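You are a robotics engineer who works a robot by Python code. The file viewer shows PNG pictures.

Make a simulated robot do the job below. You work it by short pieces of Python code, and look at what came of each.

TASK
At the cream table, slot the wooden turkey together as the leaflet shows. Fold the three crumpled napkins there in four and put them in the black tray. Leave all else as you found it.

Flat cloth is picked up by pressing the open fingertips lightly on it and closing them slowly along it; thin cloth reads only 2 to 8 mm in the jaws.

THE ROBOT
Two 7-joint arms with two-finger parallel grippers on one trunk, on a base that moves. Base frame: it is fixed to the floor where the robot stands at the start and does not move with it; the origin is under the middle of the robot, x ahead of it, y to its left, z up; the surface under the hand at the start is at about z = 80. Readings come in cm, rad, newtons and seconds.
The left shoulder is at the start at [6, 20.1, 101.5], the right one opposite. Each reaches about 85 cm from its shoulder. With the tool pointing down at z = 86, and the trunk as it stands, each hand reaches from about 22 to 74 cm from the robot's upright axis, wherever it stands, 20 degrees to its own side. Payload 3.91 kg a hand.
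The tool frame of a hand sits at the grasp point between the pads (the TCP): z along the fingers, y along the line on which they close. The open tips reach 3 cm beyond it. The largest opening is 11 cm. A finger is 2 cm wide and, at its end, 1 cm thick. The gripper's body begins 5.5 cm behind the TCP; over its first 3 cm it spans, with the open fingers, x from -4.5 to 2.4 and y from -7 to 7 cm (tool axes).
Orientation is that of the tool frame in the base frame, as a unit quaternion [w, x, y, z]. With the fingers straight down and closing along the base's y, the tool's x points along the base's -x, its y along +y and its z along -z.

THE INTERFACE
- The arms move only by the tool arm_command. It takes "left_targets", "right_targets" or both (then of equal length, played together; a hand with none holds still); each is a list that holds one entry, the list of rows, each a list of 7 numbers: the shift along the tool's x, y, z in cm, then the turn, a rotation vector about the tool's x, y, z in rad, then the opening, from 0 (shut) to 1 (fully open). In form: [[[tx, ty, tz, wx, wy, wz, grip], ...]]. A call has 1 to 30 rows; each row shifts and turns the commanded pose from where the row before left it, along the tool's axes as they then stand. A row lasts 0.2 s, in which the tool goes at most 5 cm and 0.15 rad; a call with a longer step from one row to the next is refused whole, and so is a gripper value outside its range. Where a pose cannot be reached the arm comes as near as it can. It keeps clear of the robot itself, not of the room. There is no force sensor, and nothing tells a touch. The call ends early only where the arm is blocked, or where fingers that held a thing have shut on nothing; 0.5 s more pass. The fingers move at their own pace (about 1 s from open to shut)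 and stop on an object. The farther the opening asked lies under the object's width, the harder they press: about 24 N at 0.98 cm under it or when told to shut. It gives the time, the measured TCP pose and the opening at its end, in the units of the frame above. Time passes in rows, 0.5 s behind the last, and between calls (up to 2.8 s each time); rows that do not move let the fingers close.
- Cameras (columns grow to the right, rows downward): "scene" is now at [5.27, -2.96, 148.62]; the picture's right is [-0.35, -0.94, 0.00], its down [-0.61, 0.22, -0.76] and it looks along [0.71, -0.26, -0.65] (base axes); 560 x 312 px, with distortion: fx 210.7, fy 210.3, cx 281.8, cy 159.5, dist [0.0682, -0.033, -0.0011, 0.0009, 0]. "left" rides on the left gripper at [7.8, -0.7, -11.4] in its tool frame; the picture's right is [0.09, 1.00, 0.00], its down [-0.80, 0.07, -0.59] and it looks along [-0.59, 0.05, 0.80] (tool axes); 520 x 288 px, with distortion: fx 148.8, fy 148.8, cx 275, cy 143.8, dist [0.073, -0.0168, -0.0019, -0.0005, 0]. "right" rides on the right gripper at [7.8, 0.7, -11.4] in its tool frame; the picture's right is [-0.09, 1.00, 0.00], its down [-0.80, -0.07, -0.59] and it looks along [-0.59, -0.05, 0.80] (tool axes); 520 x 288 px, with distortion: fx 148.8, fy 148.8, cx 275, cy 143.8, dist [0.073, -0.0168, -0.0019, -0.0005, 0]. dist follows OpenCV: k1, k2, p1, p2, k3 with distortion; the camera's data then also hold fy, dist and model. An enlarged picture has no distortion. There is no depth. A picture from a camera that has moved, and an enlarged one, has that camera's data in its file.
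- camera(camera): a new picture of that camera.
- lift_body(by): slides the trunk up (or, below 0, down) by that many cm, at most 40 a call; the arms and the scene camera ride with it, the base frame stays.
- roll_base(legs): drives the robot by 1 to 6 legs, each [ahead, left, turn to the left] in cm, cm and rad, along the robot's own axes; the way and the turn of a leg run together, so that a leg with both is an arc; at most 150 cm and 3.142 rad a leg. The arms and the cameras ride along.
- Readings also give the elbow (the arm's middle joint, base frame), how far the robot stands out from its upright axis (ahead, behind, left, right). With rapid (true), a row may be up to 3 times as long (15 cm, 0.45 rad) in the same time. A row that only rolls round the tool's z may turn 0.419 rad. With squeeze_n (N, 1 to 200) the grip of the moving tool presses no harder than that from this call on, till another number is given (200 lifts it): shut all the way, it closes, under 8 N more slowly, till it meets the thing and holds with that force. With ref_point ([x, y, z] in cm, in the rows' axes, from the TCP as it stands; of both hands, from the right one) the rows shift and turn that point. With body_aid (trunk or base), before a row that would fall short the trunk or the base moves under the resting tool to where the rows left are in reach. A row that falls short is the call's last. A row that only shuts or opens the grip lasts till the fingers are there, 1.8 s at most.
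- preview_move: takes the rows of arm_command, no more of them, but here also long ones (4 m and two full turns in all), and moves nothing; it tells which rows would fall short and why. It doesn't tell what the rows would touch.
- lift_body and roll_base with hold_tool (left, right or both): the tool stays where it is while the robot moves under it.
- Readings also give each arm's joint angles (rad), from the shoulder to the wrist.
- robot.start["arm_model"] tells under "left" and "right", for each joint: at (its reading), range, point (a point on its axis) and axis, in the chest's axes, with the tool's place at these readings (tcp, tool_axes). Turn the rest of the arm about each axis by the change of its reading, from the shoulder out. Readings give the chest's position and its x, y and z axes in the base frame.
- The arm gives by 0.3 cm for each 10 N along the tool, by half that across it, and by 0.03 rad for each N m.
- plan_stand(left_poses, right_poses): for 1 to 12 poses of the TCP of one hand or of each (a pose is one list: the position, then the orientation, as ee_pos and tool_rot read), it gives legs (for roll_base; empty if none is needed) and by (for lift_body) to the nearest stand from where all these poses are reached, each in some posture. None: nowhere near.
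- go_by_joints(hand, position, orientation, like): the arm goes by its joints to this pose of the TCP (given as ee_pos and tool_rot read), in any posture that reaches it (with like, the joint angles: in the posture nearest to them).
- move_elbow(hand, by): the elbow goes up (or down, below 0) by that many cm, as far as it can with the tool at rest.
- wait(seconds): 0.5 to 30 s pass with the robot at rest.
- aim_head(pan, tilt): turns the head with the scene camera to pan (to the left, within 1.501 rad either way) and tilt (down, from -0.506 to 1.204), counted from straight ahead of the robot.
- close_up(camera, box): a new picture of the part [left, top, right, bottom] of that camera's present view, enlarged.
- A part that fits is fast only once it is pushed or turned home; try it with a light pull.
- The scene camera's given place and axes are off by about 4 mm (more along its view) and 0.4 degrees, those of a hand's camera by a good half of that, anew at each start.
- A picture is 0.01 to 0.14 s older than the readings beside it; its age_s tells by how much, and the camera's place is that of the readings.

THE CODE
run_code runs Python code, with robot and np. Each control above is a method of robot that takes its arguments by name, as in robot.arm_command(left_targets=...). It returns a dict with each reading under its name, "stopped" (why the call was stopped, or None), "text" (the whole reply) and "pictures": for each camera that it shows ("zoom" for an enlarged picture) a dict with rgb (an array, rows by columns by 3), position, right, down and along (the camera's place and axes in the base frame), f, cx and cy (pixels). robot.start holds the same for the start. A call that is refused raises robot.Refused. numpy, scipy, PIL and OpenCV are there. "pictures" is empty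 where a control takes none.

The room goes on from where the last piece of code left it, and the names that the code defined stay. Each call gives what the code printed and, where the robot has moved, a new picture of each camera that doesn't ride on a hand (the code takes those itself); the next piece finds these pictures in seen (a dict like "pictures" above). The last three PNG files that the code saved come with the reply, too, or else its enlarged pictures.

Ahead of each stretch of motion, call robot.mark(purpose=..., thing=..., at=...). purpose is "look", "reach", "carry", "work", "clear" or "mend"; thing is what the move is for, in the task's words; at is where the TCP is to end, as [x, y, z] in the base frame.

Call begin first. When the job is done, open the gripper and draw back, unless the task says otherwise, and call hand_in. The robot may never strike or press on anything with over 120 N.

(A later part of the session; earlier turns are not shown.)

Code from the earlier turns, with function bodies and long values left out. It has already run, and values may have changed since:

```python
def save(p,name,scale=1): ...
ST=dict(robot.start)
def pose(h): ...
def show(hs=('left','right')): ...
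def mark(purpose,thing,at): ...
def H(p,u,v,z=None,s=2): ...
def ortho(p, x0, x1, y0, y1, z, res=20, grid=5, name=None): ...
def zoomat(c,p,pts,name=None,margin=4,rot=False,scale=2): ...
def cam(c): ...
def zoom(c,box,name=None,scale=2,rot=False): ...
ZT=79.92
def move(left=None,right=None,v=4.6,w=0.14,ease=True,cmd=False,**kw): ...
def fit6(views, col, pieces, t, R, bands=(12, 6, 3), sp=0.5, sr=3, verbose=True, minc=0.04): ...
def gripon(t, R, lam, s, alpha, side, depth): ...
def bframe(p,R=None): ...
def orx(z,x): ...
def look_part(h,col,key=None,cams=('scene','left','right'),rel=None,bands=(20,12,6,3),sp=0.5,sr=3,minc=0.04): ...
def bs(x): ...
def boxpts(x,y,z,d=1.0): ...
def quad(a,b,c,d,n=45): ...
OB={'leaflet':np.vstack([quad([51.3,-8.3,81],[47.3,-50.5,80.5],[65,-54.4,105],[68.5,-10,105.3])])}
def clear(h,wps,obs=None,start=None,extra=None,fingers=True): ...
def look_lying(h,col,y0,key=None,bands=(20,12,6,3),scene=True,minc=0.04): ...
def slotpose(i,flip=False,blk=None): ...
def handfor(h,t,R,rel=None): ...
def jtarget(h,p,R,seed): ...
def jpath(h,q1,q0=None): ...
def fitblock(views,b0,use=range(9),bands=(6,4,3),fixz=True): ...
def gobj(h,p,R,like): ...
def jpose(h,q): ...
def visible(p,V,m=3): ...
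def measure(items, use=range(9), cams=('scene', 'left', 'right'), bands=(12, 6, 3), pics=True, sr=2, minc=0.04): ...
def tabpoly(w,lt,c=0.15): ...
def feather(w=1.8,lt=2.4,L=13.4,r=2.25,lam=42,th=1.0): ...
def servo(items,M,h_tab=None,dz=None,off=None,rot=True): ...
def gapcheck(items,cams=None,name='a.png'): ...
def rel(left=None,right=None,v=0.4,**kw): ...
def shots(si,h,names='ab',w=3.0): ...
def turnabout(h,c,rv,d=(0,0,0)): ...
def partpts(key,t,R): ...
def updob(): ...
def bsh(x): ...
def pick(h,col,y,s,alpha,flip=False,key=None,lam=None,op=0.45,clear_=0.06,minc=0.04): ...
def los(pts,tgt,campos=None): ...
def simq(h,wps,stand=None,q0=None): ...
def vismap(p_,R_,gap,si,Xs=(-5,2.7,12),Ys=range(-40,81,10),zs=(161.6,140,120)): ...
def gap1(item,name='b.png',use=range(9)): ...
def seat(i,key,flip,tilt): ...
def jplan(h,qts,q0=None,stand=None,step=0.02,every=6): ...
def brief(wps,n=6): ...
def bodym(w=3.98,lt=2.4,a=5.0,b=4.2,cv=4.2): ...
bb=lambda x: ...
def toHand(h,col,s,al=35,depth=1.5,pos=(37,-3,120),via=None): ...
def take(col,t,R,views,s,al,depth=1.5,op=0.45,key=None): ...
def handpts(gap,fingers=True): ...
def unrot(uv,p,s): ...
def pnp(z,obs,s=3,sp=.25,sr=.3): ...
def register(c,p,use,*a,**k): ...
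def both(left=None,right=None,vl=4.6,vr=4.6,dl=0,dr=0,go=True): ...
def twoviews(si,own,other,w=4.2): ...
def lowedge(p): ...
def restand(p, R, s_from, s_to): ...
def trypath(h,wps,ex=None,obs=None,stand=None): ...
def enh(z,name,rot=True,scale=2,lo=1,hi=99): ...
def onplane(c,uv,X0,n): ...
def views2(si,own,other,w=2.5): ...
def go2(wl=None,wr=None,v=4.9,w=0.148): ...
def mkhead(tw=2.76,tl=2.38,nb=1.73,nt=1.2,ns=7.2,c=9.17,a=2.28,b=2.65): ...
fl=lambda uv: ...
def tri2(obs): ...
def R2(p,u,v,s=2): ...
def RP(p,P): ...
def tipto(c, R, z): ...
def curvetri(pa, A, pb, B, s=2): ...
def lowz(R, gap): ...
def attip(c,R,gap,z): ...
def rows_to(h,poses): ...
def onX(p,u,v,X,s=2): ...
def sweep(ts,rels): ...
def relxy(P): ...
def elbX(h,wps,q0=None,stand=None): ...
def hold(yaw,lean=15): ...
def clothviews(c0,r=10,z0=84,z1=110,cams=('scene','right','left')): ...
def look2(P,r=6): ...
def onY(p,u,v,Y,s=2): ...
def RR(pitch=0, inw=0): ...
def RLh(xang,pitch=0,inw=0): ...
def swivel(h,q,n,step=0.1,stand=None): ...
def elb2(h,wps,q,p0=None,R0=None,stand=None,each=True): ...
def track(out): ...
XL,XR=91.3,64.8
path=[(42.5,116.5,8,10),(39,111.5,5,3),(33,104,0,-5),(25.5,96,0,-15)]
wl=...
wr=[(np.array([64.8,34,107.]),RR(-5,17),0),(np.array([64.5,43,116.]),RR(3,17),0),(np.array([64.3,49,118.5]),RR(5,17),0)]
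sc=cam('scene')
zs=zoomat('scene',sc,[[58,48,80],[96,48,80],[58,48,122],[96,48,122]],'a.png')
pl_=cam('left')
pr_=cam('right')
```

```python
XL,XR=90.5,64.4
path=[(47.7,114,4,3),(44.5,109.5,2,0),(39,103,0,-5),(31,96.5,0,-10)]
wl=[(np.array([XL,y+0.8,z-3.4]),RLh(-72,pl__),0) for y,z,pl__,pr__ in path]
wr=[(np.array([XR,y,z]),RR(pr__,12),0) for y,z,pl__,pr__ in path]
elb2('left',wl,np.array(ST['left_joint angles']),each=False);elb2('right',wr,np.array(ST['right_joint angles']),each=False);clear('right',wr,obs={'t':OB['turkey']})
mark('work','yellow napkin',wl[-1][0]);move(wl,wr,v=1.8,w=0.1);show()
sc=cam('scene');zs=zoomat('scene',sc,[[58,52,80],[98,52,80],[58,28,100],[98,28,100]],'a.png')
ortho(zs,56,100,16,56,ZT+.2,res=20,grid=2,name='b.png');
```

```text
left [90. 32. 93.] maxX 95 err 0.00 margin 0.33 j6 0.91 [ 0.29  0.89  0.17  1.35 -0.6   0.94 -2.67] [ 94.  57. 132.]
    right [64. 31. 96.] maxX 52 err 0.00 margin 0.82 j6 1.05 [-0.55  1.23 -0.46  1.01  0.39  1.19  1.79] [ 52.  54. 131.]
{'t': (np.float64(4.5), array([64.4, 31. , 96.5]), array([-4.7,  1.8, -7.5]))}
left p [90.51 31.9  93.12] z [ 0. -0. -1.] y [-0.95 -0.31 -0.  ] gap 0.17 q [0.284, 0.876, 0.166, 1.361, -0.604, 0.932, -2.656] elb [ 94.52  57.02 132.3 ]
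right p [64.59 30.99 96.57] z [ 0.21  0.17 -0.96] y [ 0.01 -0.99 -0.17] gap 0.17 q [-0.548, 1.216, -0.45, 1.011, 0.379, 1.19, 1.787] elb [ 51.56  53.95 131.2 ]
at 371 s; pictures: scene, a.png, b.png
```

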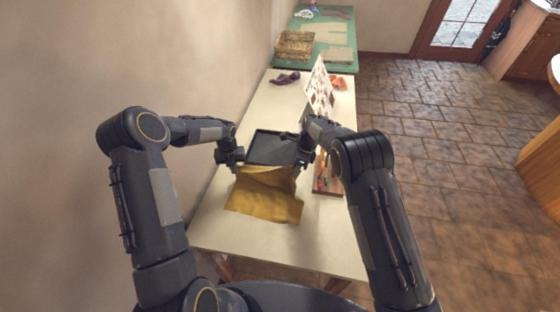

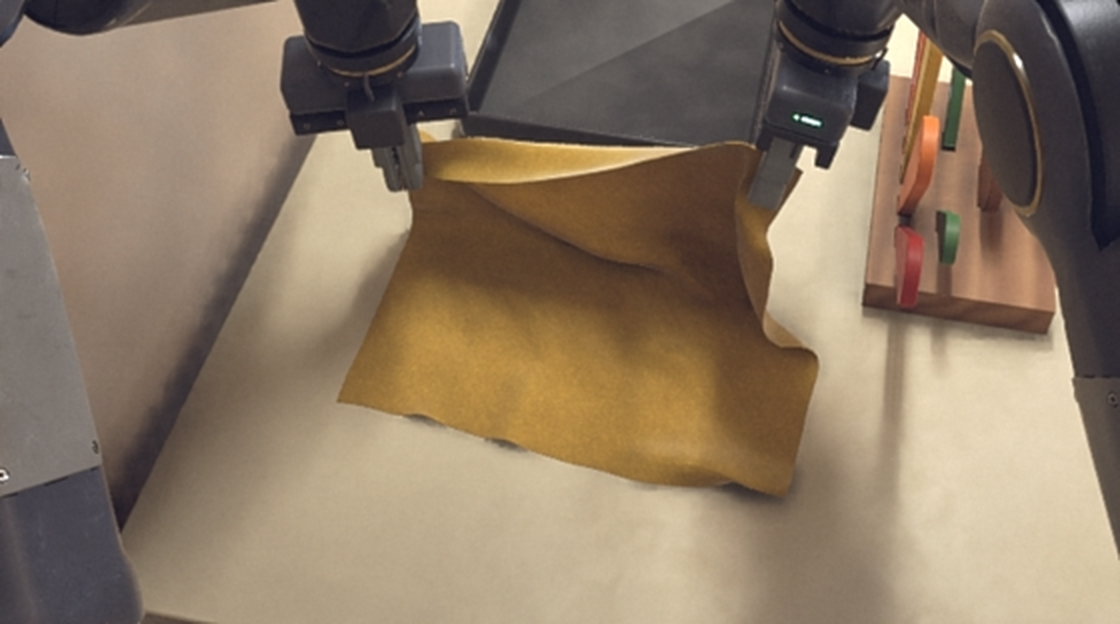

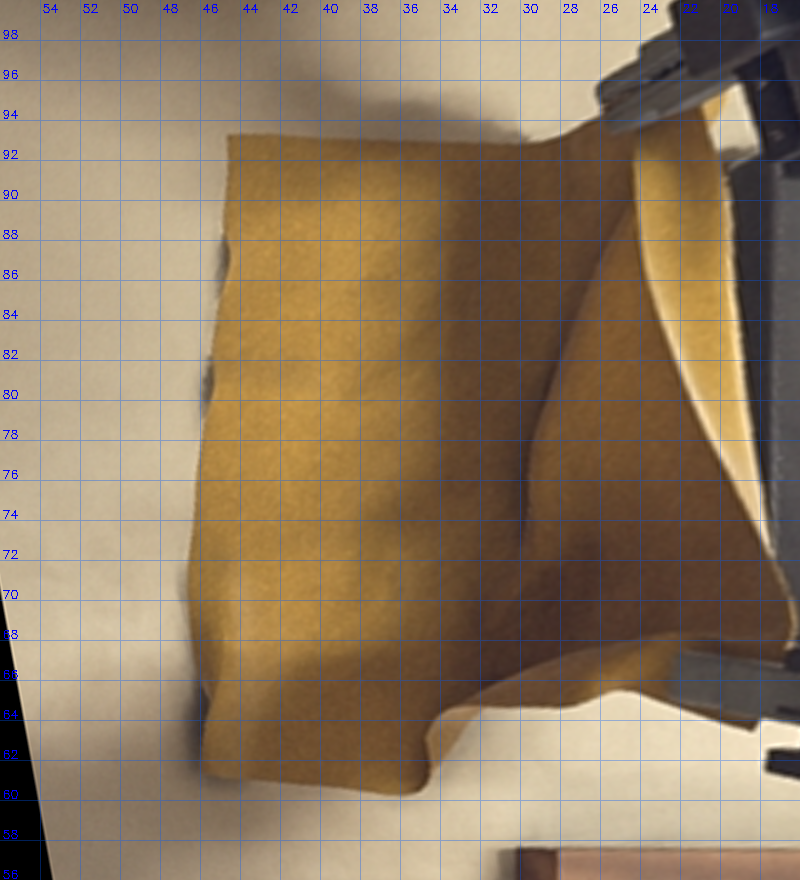

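```python
def rt(x,y,h,pit,inw): R=RR(pit,inw);return (np.array([x,y,ZT+h])-R.apply([0,0,3]),R,0)
def lt(x,y,h,xa,pit=0): R=RLh(xa,pit);return (np.array([x,y,ZT+h])-R.apply([0,0,3]),R,0)
wr=[rt(64.6,32,16.5,-5,10),rt(64.3,37.5,13.5,5,8),rt(64.1,41.5,8.5,15,5),rt(64,43,4,20,4)]
wl=[lt(90.4,33,12.5,-75),lt(90.3,38,11.5,-78),lt(90.2,41.8,8,-80),lt(90.2,43,4,-82)]
elb2('left',wl,np.array(ST['left_joint angles']));elb2('right',wr,np.array(ST['right_joint angles']));clear('right',wr,obs={'t':OB['turkey']})
```

```text
left [90. 33. 95.] maxX 95 err 0.00 margin 0.29 j6 0.96 [ 0.29  0.82  0.19  1.4  -0.6   0.96 -2.71] [ 95.  58. 134.]
    left [90. 38. 94.] maxX 95 err 0.00 margin 0.29 j6 0.84 [ 0.33  0.73  0.18  1.62 -0.64  0.84 -2.71] [ 95.  61. 136.]
    left [90. 42. 91.] maxX 96 err 0.00 margin 0.31 j6 0.68 [ 0.35  0.73  0.13  1.77 -0.71  0.68 -2.68] [ 96.  61. 136.]
    left [90. 43. 87.] maxX 96 err 0.00 margin 0.35 j6 0.57 [ 0.35  0.81  0.08  1.8  -0.78  0.57 -2.65] [ 96.  59. 134.]
    right [64. 32. 99.] maxX 52 err 0.00 margin 0.90 j6 1.11 [-0.63  1.13 -0.49  1.13  0.35  1.11  1.81] [ 52.  56. 134.]
    right [64. 38. 96.] maxX 53 err 0.00 margin 0.99 j6 0.68 [-0.8   1.02 -0.52  1.55  0.34  0.68  1.81] [ 53.  61. 138.]
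    right [64. 42. 91.] maxX 57 err 0.00 margin 0.84 j6 0.28 [-0.94  1.09 -0.53  1.81  0.37  0.28  1.87] [ 57.  63. 138.]
    right [64. 44. 87.] maxX 60 err 0.00 margin 0.77 j6 0.04 [-0.96  1.21 -0.49  1.88  0.41  0.04  1.9 ] [ 60.  63. 135.]
{'t': (np.float64(5.5), array([64.4, 31.2, 97.5]), array([-4.7,  1.8, -7.5]))}
at 371 s; pictures: none, as the robot has not moved
```

```python
wr=[rt(64.6,32,16.5,-7,12),rt(64.3,37.5,13.5,-3,10),rt(64.1,41.5,8.5,3,8),rt(64,43,4,8,8)]
elb2('right',wr,np.array(ST['right_joint angles']),each=False)
mark('work','yellow napkin',wl[-1][0]);move(wl,wr,v=1.6,w=0.1);show()
sc=cam('scene');zs=zoomat('scene',sc,[[58,52,80],[98,52,80],[58,28,86],[98,28,86]],'a.png')
pl_=cam('left');save(pl_,'b.png',2);pr_=cam('right');save(pr_,'c.png',2)
```

```text
right [64. 43. 87.] maxX 55 err 0.00 margin 0.88 j6 0.28 [-0.77  1.15 -0.41  1.77  0.43  0.28  1.74] [ 55.  59. 135.]
left p [90.2  43.01 86.88] z [ 0.    0.01 -1.  ] y [-0.99 -0.14 -0.  ] gap 0.17 q [0.346, 0.808, 0.084, 1.799, -0.791, 0.581, -2.635] elb [ 95.97  59.02 133.7 ]
right p [63.58 43.36 86.86] z [ 0.14 -0.14 -0.98] y [-0.01 -0.99  0.14] gap 0.17 q [-0.766, 1.141, -0.412, 1.778, 0.459, 0.278, 1.709] elb [ 55.11  58.98 135.1 ]
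at 375 s; pictures: scene, a.png, b.png, c.png
```

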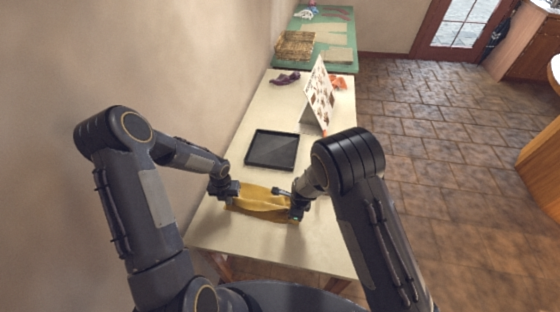

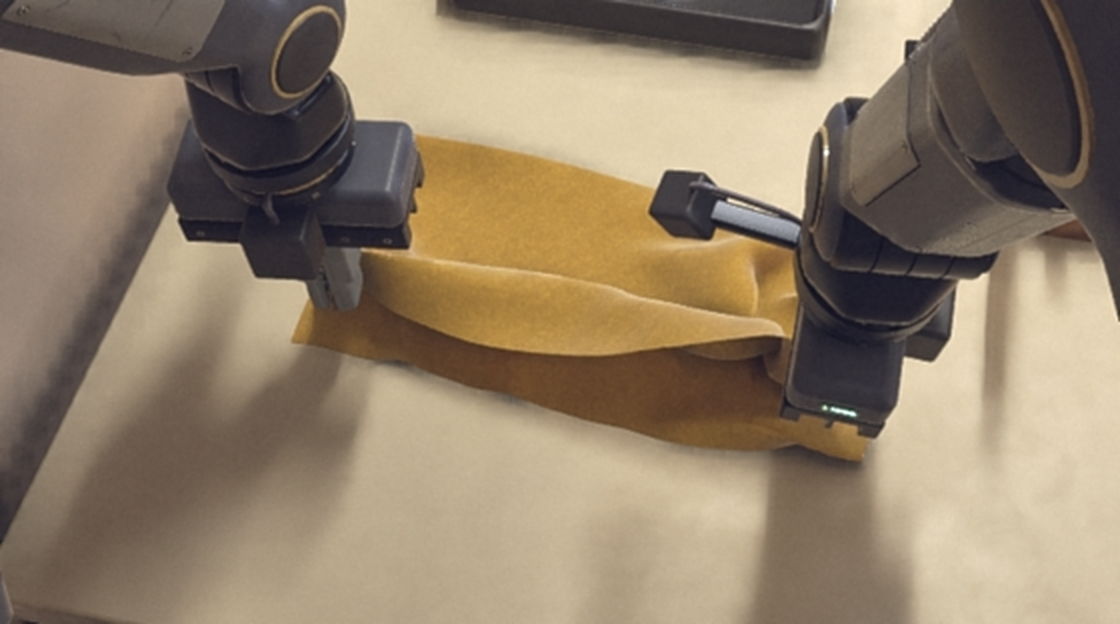

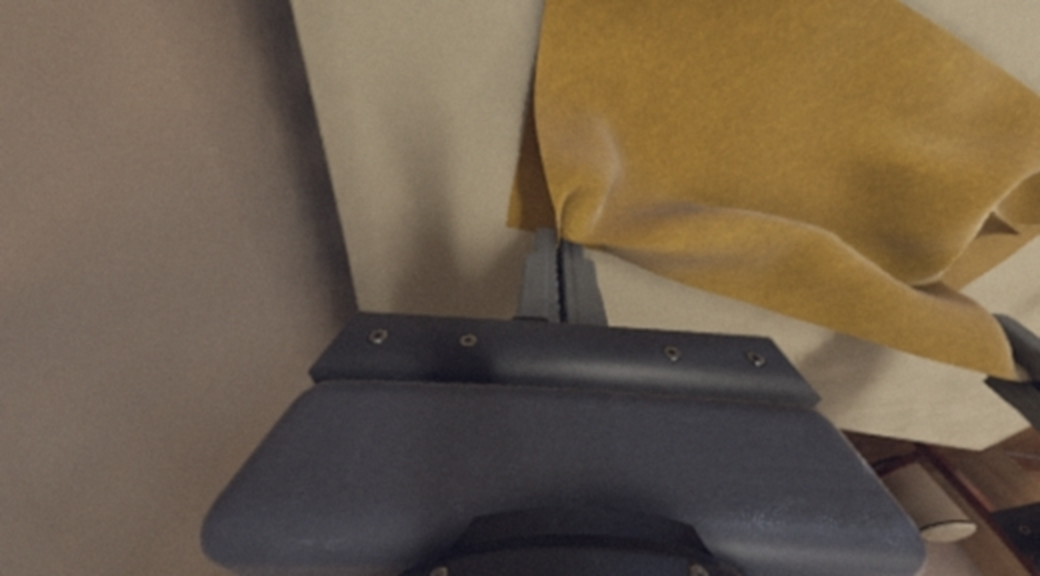

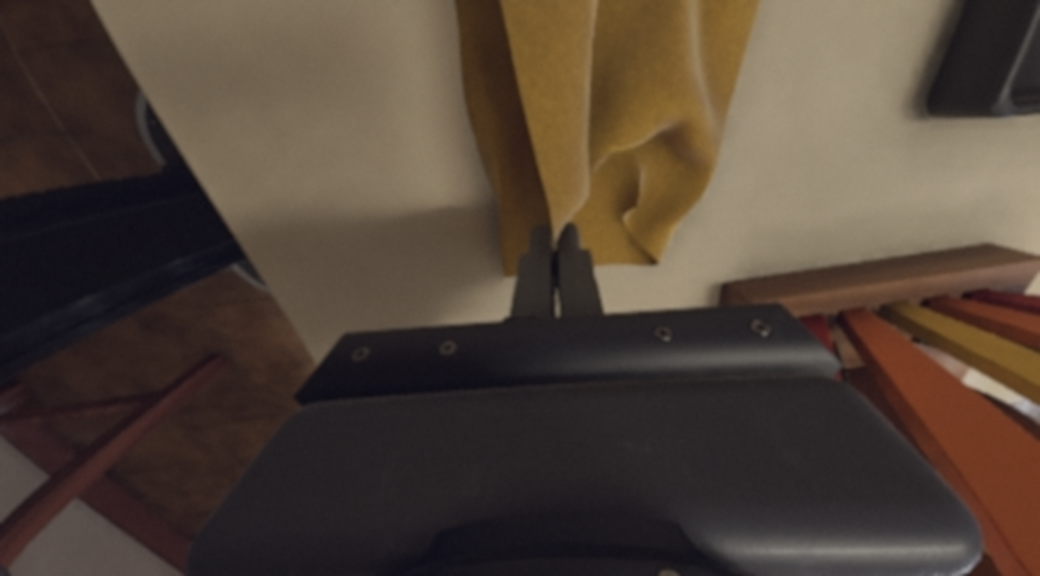

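```python
wr=[rt(63.8,40,11,0,-6),rt(63.6,32.5,17.5,-5,-16)]
wl=[lt(90.0,40,9,-78),lt(89.6,33.5,13,-75)]
elb2('left',wl,np.array(ST['left_joint angles']),each=False);elb2('right',wr,np.array(ST['right_joint angles']))
for a,b in zip(wl+[(*pose('left'),0)],wr+[(*pose('right'),0)]): print(np.linalg.norm(a[0]+a[1].apply([1,0,2.5])-b[0]-b[1].apply([1,0,0.2])))
mark('mend','yellow napkin',wr[-1][0]);move(wl,wr,v=1.8,w=0.1);show()
sc=cam('scene');zs=zoomat('scene',sc,[[58,52,80],[98,52,80],[58,28,96],[98,28,96]],'a.png')
pl_=cam('left');save(pl_,'b.png',2);pr_=cam('right');save(pr_,'c.png',2)
```

```text
left [90. 34. 96.] maxX 95 err 0.00 margin 0.32 j6 0.85 [ 0.29  0.8   0.2   1.43 -0.61  0.96 -2.69] [ 94.  59. 134.]
    right [64. 40. 94.] maxX 60 err 0.00 margin 0.84 j6 0.60 [-0.97  1.22 -0.7   1.45  0.36  0.9   1.92] [ 60.  63. 135.]
    right [ 64.  32. 100.] maxX 60 err 0.00 margin 0.57 j6 1.07 [-0.82  1.36 -0.77  0.87  0.24  1.44  1.96] [ 60.  58. 130.]
25.4849045351001
25.34993505779382
25.897939612894533
left p [89.68 33.54 95.96] z [-0.   -0.01 -1.  ] y [-0.97 -0.25  0.  ] gap 0.17 q [0.288, 0.791, 0.206, 1.449, -0.616, 0.948, -2.681] elb [ 94.8   58.97 134.6 ]
right p [ 64.49  32.26 100.32] z [-0.27  0.08 -0.96] y [ 0.   -1.   -0.09] gap 0.17 q [-0.813, 1.337, -0.747, 0.887, 0.215, 1.422, 1.965] elb [ 59.7  58.6 130.2]
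at 378 s; pictures: scene, a.png, b.png, c.png
```

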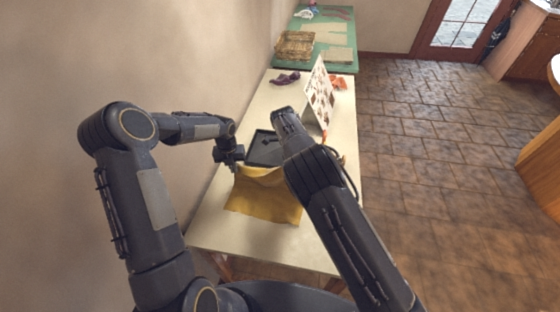

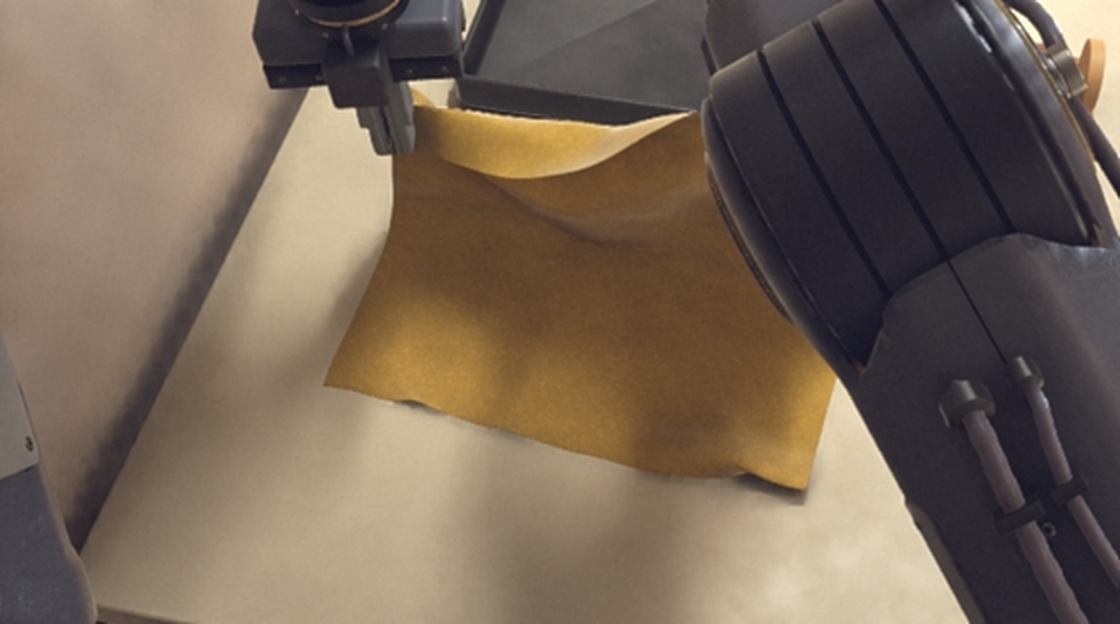

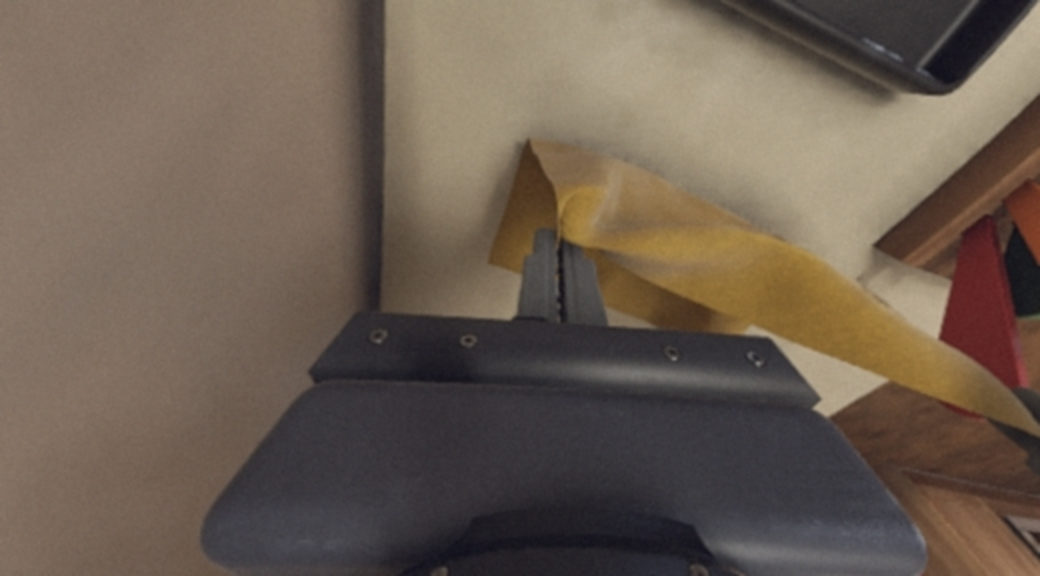

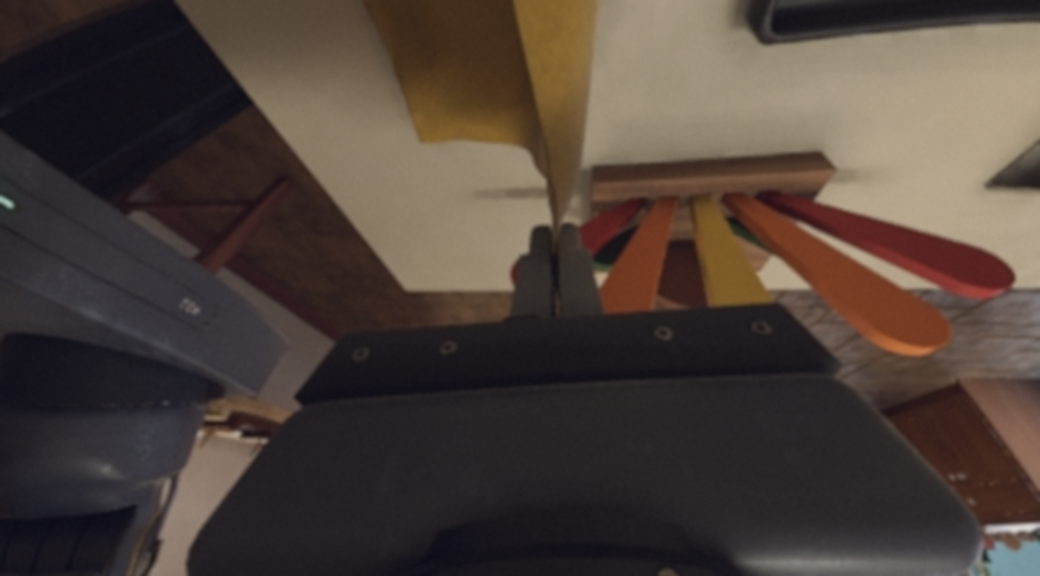

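```python
print(H(zs,324,385,ZT+.2),H(zs,806,490,ZT+.2),tri2([R2(zs,806,490),R2(pr_,418,141)]))
wr=[rt(63.4,37.5,13.8,-2,-15),rt(63.3,41.5,8.5,5,-14),rt(63.2,43.2,3.5,12,-13)]
wl=[lt(89.9,38,11,-78),lt(90.1,41.5,7.5,-80),lt(90.2,43,3.5,-82)]
elb2('left',wl,np.array(ST['left_joint angles']),each=False);elb2('right',wr,np.array(ST['right_joint angles']))
for a,b in zip(wl,wr): print(np.linalg.norm(a[0]+a[1].apply([1,0,2.5])-b[0]-b[1].apply([1,0,0.2])))
mark('work','yellow napkin',wr[-1][0]);move(wl,wr,v=1.6,w=0.1);show()
sc=cam('scene');zs=zoomat('scene',sc,[[58,52,80],[98,52,80],[58,28,86],[98,28,86]],'a.png')
pl_=cam('left');save(pl_,'b.png',2);pr_=cam('right');save(pr_,'c.png',2)
```

```text
[93.29 44.6  80.12] [61.28 46.11 80.12] (array([61.25, 46.48, 80.99]), [0.04, 0.04])
    left [90. 43. 86.] maxX 96 err 0.00 margin 0.36 j6 0.57 [ 0.36  0.82  0.09  1.79 -0.8   0.57 -2.64] [ 96.  59. 133.]
    right [64. 37. 97.] maxX 61 err 0.00 margin 0.72 j6 1.16 [-0.95  1.29 -0.74  1.22  0.24  1.16  2.  ] [ 61.  62. 133.]
    right [64. 42. 91.] maxX 64 err 0.00 margin 0.75 j6 0.82 [-1.07  1.31 -0.73  1.5   0.28  0.82  2.07] [ 64.  65. 133.]
    right [64. 44. 86.] maxX 66 err 0.00 margin 0.66 j6 0.55 [-1.14  1.4  -0.7   1.63  0.33  0.55  2.14] [ 66.  67. 130.]
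25.466201830556013
25.527243486281126
25.66625676709456
left p [90.15 43.06 86.43] z [-0.01  0.   -1.  ] y [-0.99 -0.15  0.  ] gap 0.17 q [0.347, 0.817, 0.077, 1.798, -0.782, 0.565, -2.637] elb [ 96.04  58.83 133.4 ]
right p [63.77 43.87 86.26] z [-0.23 -0.21 -0.95] y [ 0.01 -0.98  0.21] gap 0.17 q [-1.14, 1.398, -0.707, 1.642, 0.321, 0.536, 2.133] elb [ 66.14  67.41 130.4 ]
at 381 s; pictures: scene, a.png, b.png, c.png
```

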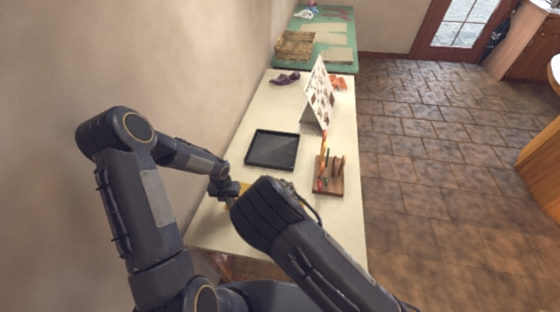

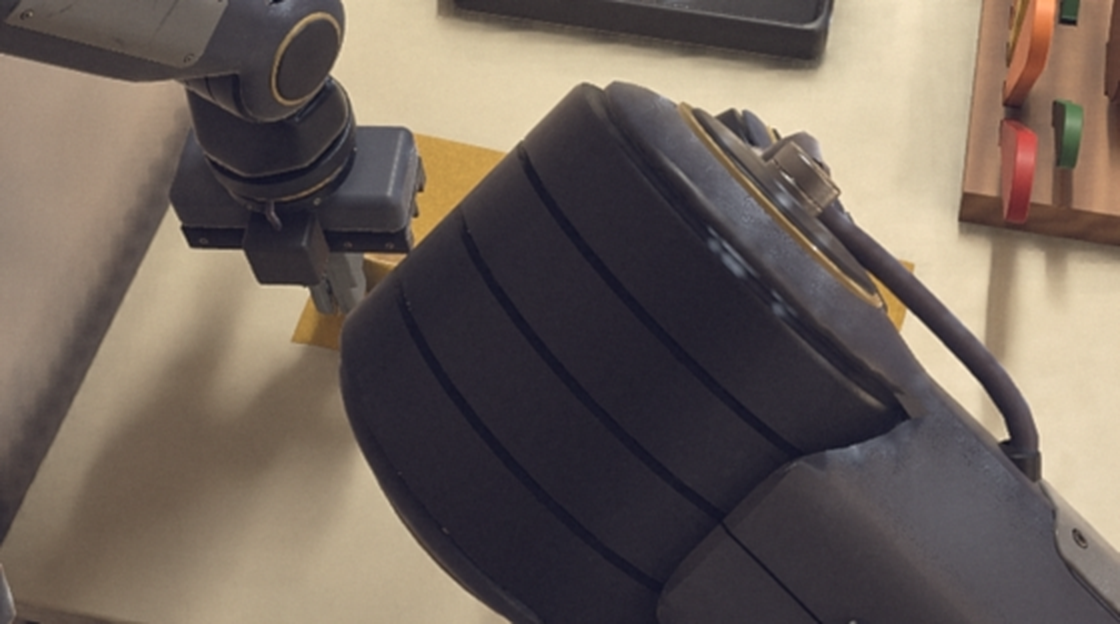

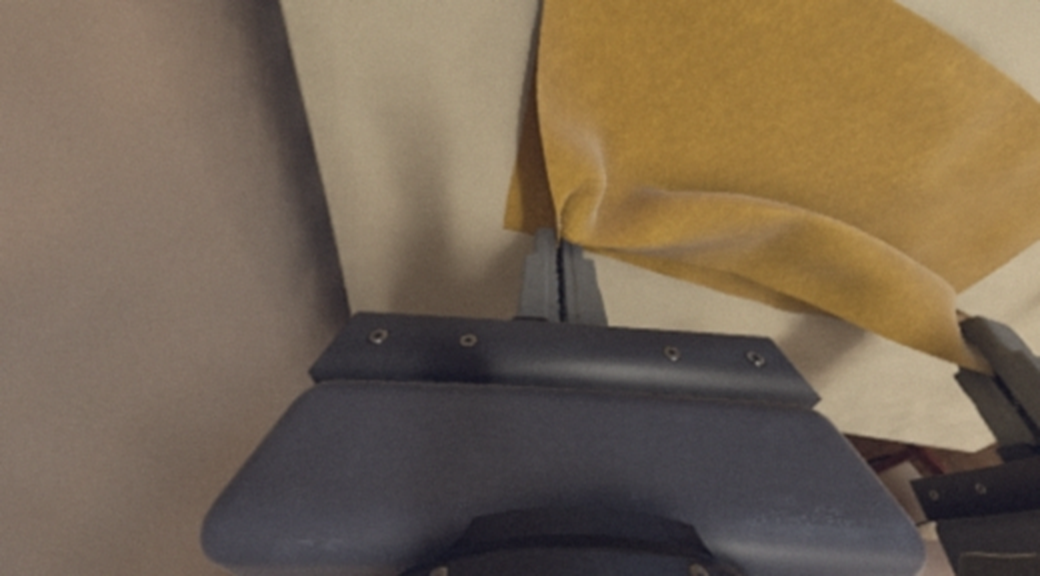

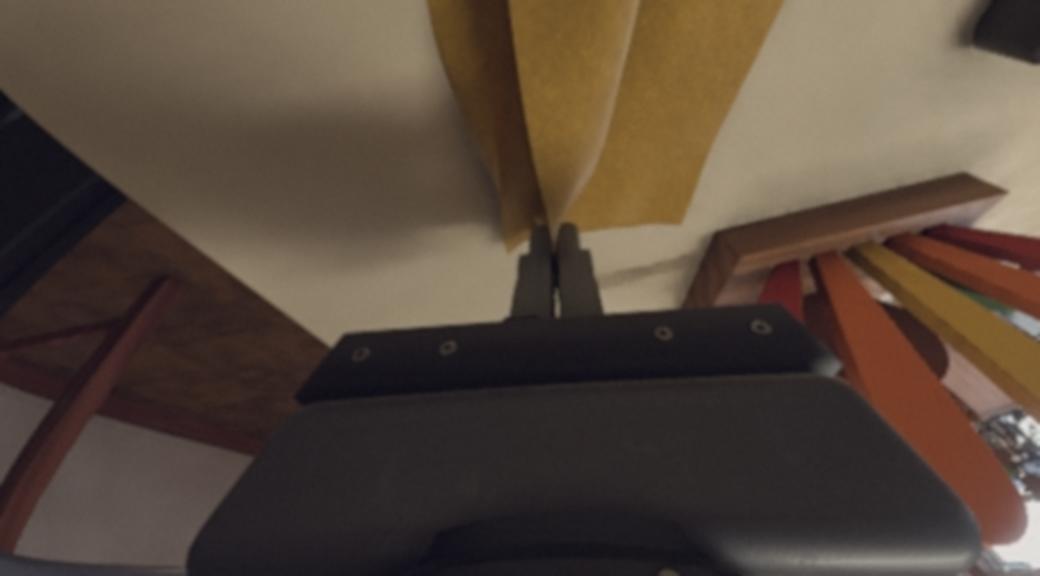

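```python
print(tri2([R2(pr_,683,222),R2(zs,914,263)]))
print([H(pr_,*uv,ZT+.9).round(1) for uv in((683,222),(715,140),(780,5))])
print([H(zs,*uv,ZT+.9).round(1) for uv in((416,133),(500,153))])
print([H(pl_,*uv,ZT+.9).round(1) for uv in((892,2),(1038,105),(1038,240))])
print('D',H(pl_,503,230,ZT+.2),H(pl_,543,2,ZT+.4))
ortho(pl_,60,100,22,52,ZT+.5,res=22,grid=2,name='a.png');ortho(pr_,56,80,22,52,ZT+.5,res=22,grid=2,name='b.png');
```

```text
(array([59.9 , 33.77, 80.71]), [0.1, 0.1])
[array([60. , 33.7, 80.8]), array([65.3, 33.5, 80.8]), array([70.3, 32.6, 80.8])]
[array([90.6, 30.3, 80.8]), array([85.2, 30.9, 80.8])]
[array([79.5, 31.1, 80.8]), array([69.8, 32.5, 80.8]), array([61.9, 37.8, 80.8])]
D [93.27 44.55 80.12] [92.96 34.02 80.32]
at 381 s; pictures: a.png, b.png
```

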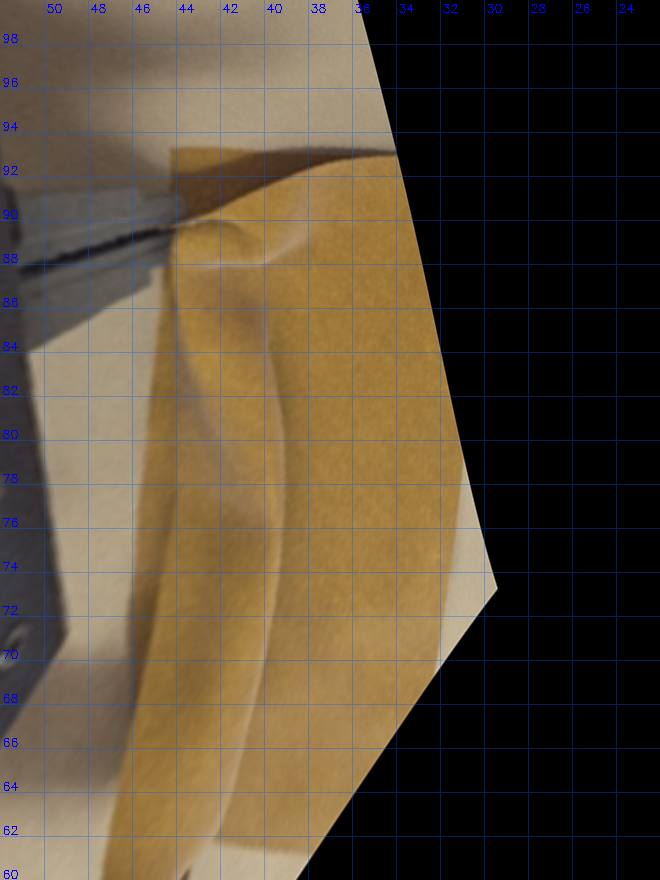

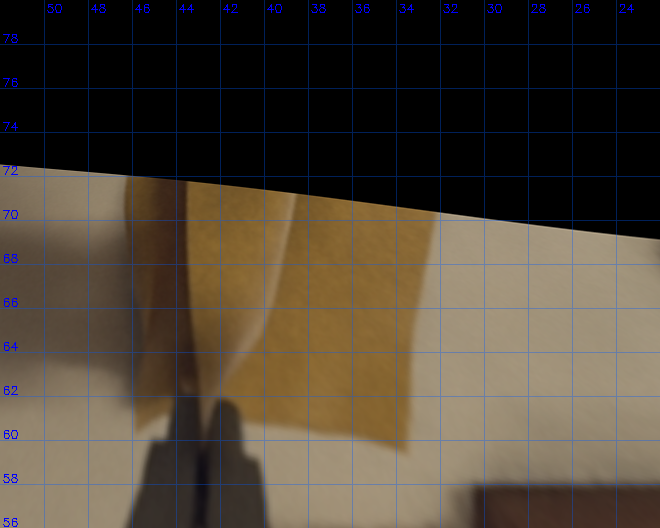

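```python
wr=[rt(63.3,39,10,3,-14),rt(63.2,33,14.5,-4,-15),rt(63.0,28.8,12,-6,-15),rt(63.1,34.5,9.3,-2,-15),rt(63.1,39,6,5,-14),rt(63.2,41.8,3,10,-13)]
wl=[lt(90.1,38,9.5,-80),lt(89.9,31.5,13,-77),lt(89.9,27.5,11.3,-75),lt(90,32.8,9,-78),lt(90.1,37.3,6,-80),lt(90.2,40.2,3,-82)]
elb2('left',wl,np.array(ST['left_joint angles']),each=False);elb2('right',wr,np.array(ST['right_joint angles']),each=False);clear('right',wr,obs={'t':OB['turkey'],'b':OB['block']})
print([round(float(np.linalg.norm(a[0]+a[1].apply([1,0,2.5])-b[0]-b[1].apply([1,0,0.2]))),1) for a,b in zip(wl,wr)])
mark('mend','yellow napkin',wr[-1][0]);move(wl,wr,v=1.8,w=0.1);show()
sc=cam('scene');zs=zoomat('scene',sc,[[58,52,80],[98,52,80],[58,24,86],[98,24,86]],'c.png')
pl_=cam('left');pr_=cam('right')
ortho(pl_,60,100,22,52,ZT+.5,res=22,grid=2,name='a.png');ortho(pr_,56,80,22,52,ZT+.5,res=22,grid=2,name='b.png');
```

```text
left [90. 40. 86.] maxX 96 err 0.00 margin 0.32 j6 0.62 [ 0.35  0.88  0.1   1.68 -0.76  0.62 -2.68] [ 96.  57. 132.]
    right [64. 42. 86.] maxX 65 err 0.00 margin 0.64 j6 0.60 [-1.08  1.42 -0.69  1.56  0.31  0.6   2.12] [ 65.  65. 130.]
{'t': (np.float64(6.3), array([63.8, 32.3, 93.1]), array([-4.7,  1.8, -7.5])), 'b': (np.float64(8.1), array([63.9, 35.6, 91.3]), array([-1.,  2.,  3.]))}
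[25.5, 25.6, 25.7, 25.6, 25.8, 25.8]
left p [90.14 40.19 85.89] z [ 0.  0. -1.] y [-0.99 -0.14 -0.  ] gap 0.17 q [0.347, 0.876, 0.108, 1.686, -0.773, 0.628, -2.66] elb [ 96.    57.63 131.9 ]
right p [63.9  42.32 85.77] z [-0.23 -0.16 -0.96] y [-0.01 -0.99  0.17] gap 0.17 q [-1.07, 1.408, -0.695, 1.559, 0.305, 0.604, 2.117] elb [ 65.36  65.36 129.7 ]
at 386 s; pictures: scene, c.png, a.png, b.png
```

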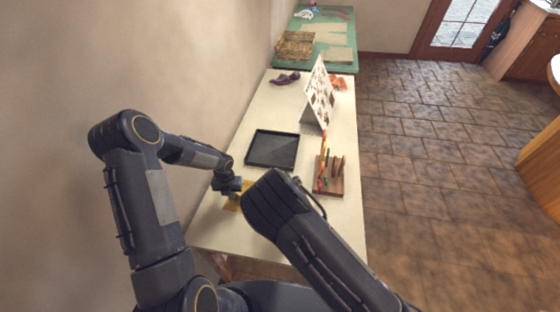

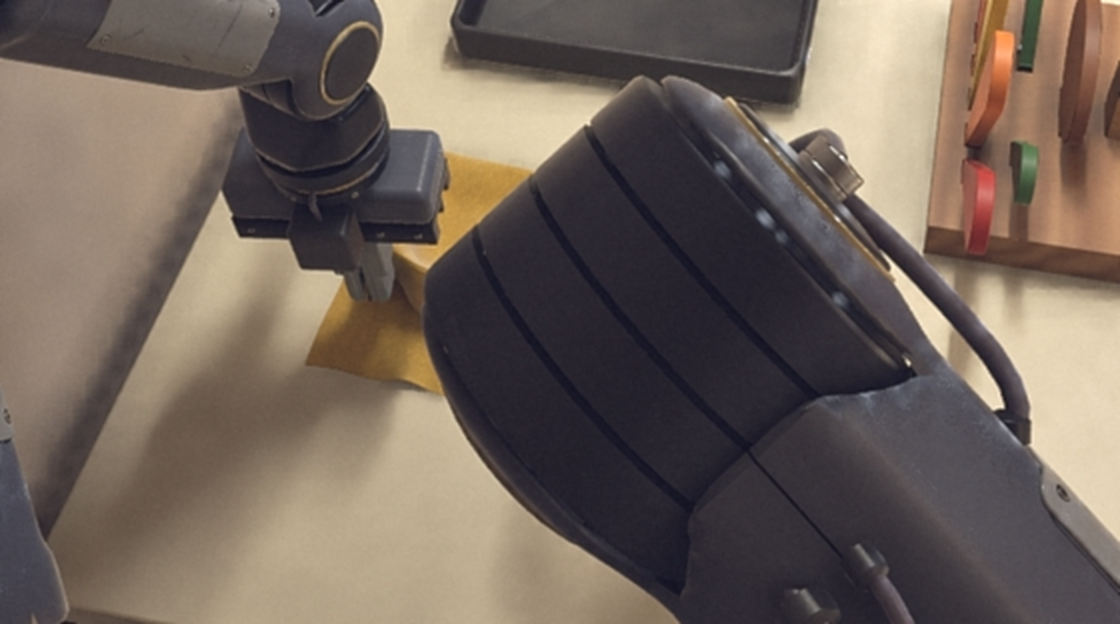

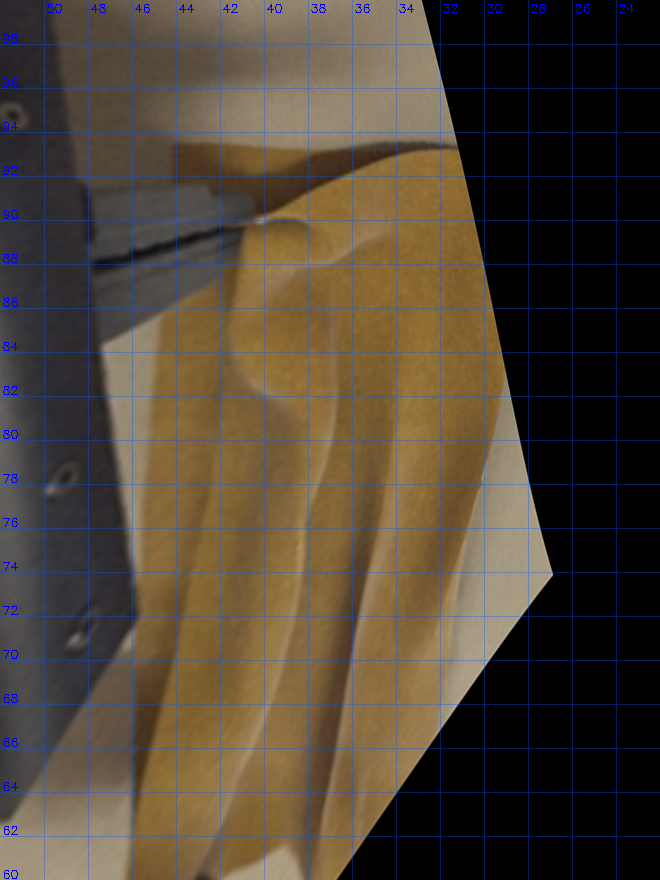

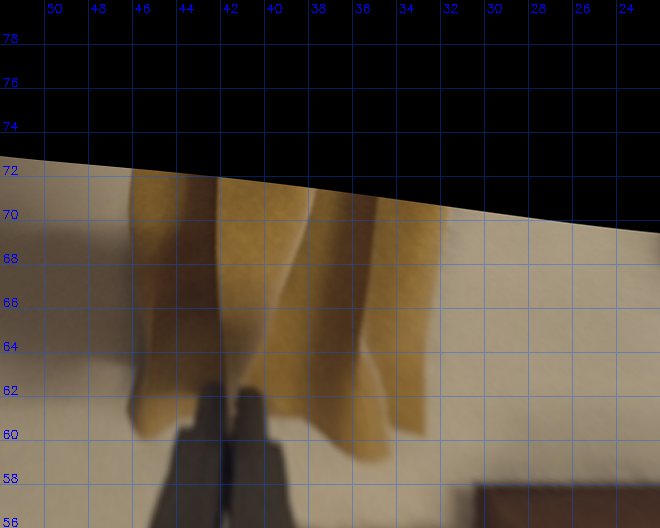

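```python
zr=zoomat('right',pr_,[[58,28,80],[70,28,84],[58,48,80],[70,48,84]],margin=5);enh(zr,'a.png',rot=True)
zl=zoom('left',[260,0,520,190]);enh(zl,'b.png',rot=True)
```

```text
at 386 s; pictures: a.png, b.png
```

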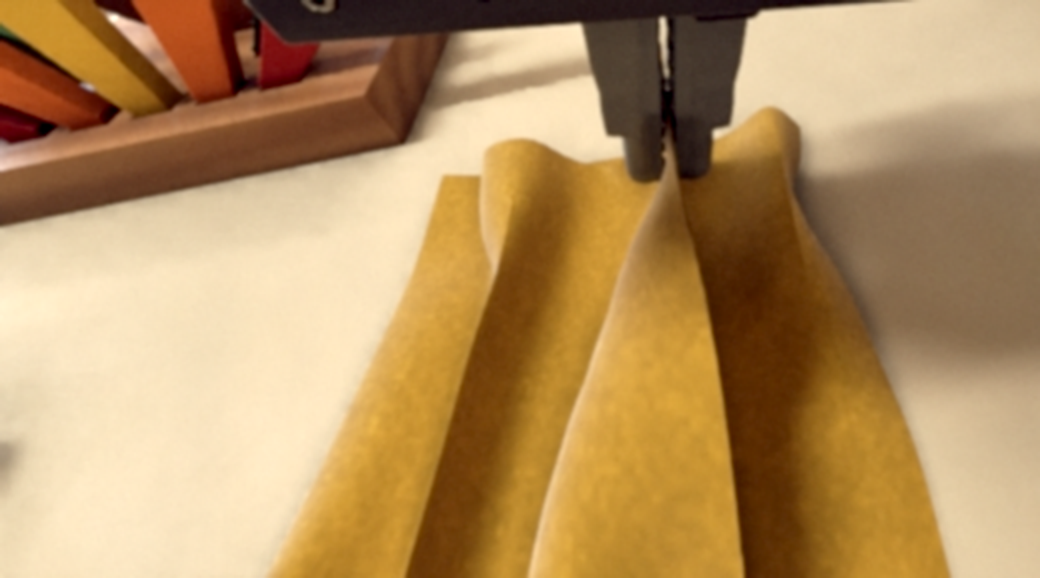

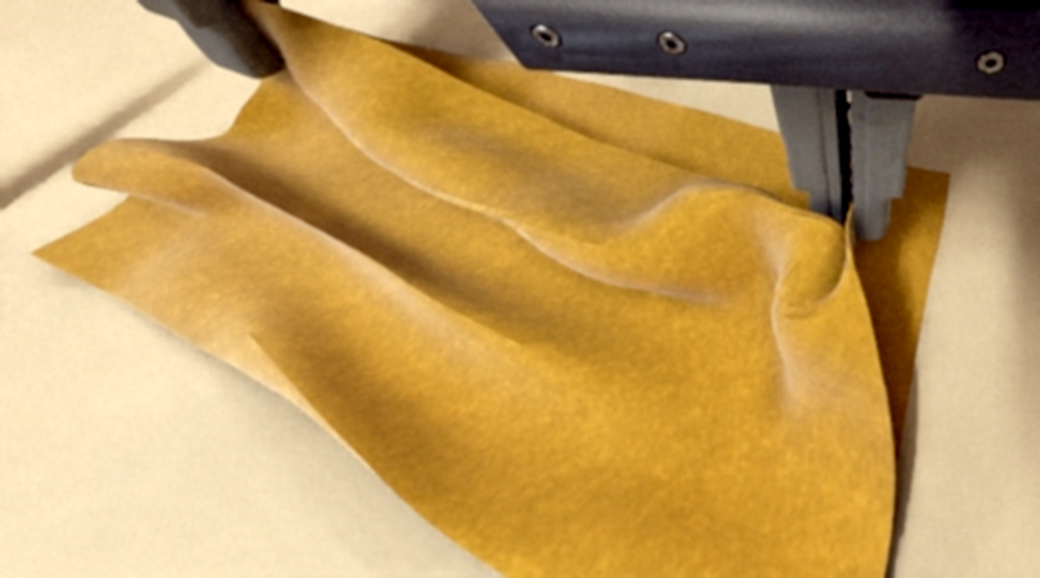

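```python
wr=[rt(63.2,38,10.3,8,-14),rt(63.1,33,15,5,-15),rt(63.0,27.5,13.2,6,-14),rt(62.9,23.8,10.8,8,-13)]
wl=[lt(90.1,36,9,-80),lt(90,30.5,12,-77),lt(89.9,26,11.6,-75),lt(89.9,23.3,10.3,-74)]
elb2('left',wl,np.array(ST['left_joint angles']),each=False);elb2('right',wr,np.array(ST['right_joint angles']),each=False);clear('right',wr,obs={'t':OB['turkey'],'b':OB['block']})
print([round(float(np.linalg.norm(a[0]+a[1].apply([1,0,2.5])-b[0]-b[1].apply([1,0,0.2]))),1) for a,b in zip(wl,wr)])
mark('mend','yellow napkin',wr[-1][0]);move(wl,wr,v=1.8,w=0.1);show()
sc=cam('scene');zs=zoomat('scene',sc,[[58,52,80],[98,52,80],[58,22,92],[98,22,92]],'a.png')
pl_=cam('left');pr_=cam('right');save(pl_,'b.png',2);save(pr_,'c.png',2)
```

```text
left [90. 23. 93.] maxX 92 err 0.00 margin 0.21 j6 1.18 [ 0.24  1.13  0.22  0.86 -0.59  1.18 -2.8 ] [ 92.  52. 126.]
    right [64. 24. 94.] maxX 59 err 0.00 margin 0.56 j6 1.17 [-0.68  1.5  -0.77  0.72  0.22  1.17  2.01] [ 59.  55. 124.]
{'t': (np.float64(5.9), array([63.6, 24.2, 93.6]), array([-4.7,  1.8, -7.5])), 'b': (np.float64(8.9), array([63.6, 24.2, 93.6]), array([-1., -2.,  3.]))}
[25.8, 26.2, 25.9, 25.9]
left p [89.79 23.29 93.31] z [ 0.  0. -1.] y [-0.96 -0.27  0.  ] gap 0.17 q [0.223, 1.115, 0.201, 0.876, -0.578, 1.169, -2.796] elb [ 91.8   52.33 126.2 ]
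right p [63.6  24.17 93.68] z [-0.22 -0.14 -0.96] y [ 0.   -0.99  0.14] gap 0.17 q [-0.689, 1.484, -0.768, 0.745, 0.213, 1.155, 2.004] elb [ 59.14  55.23 124.6 ]
at 390 s; pictures: scene, a.png, b.png, c.png
```

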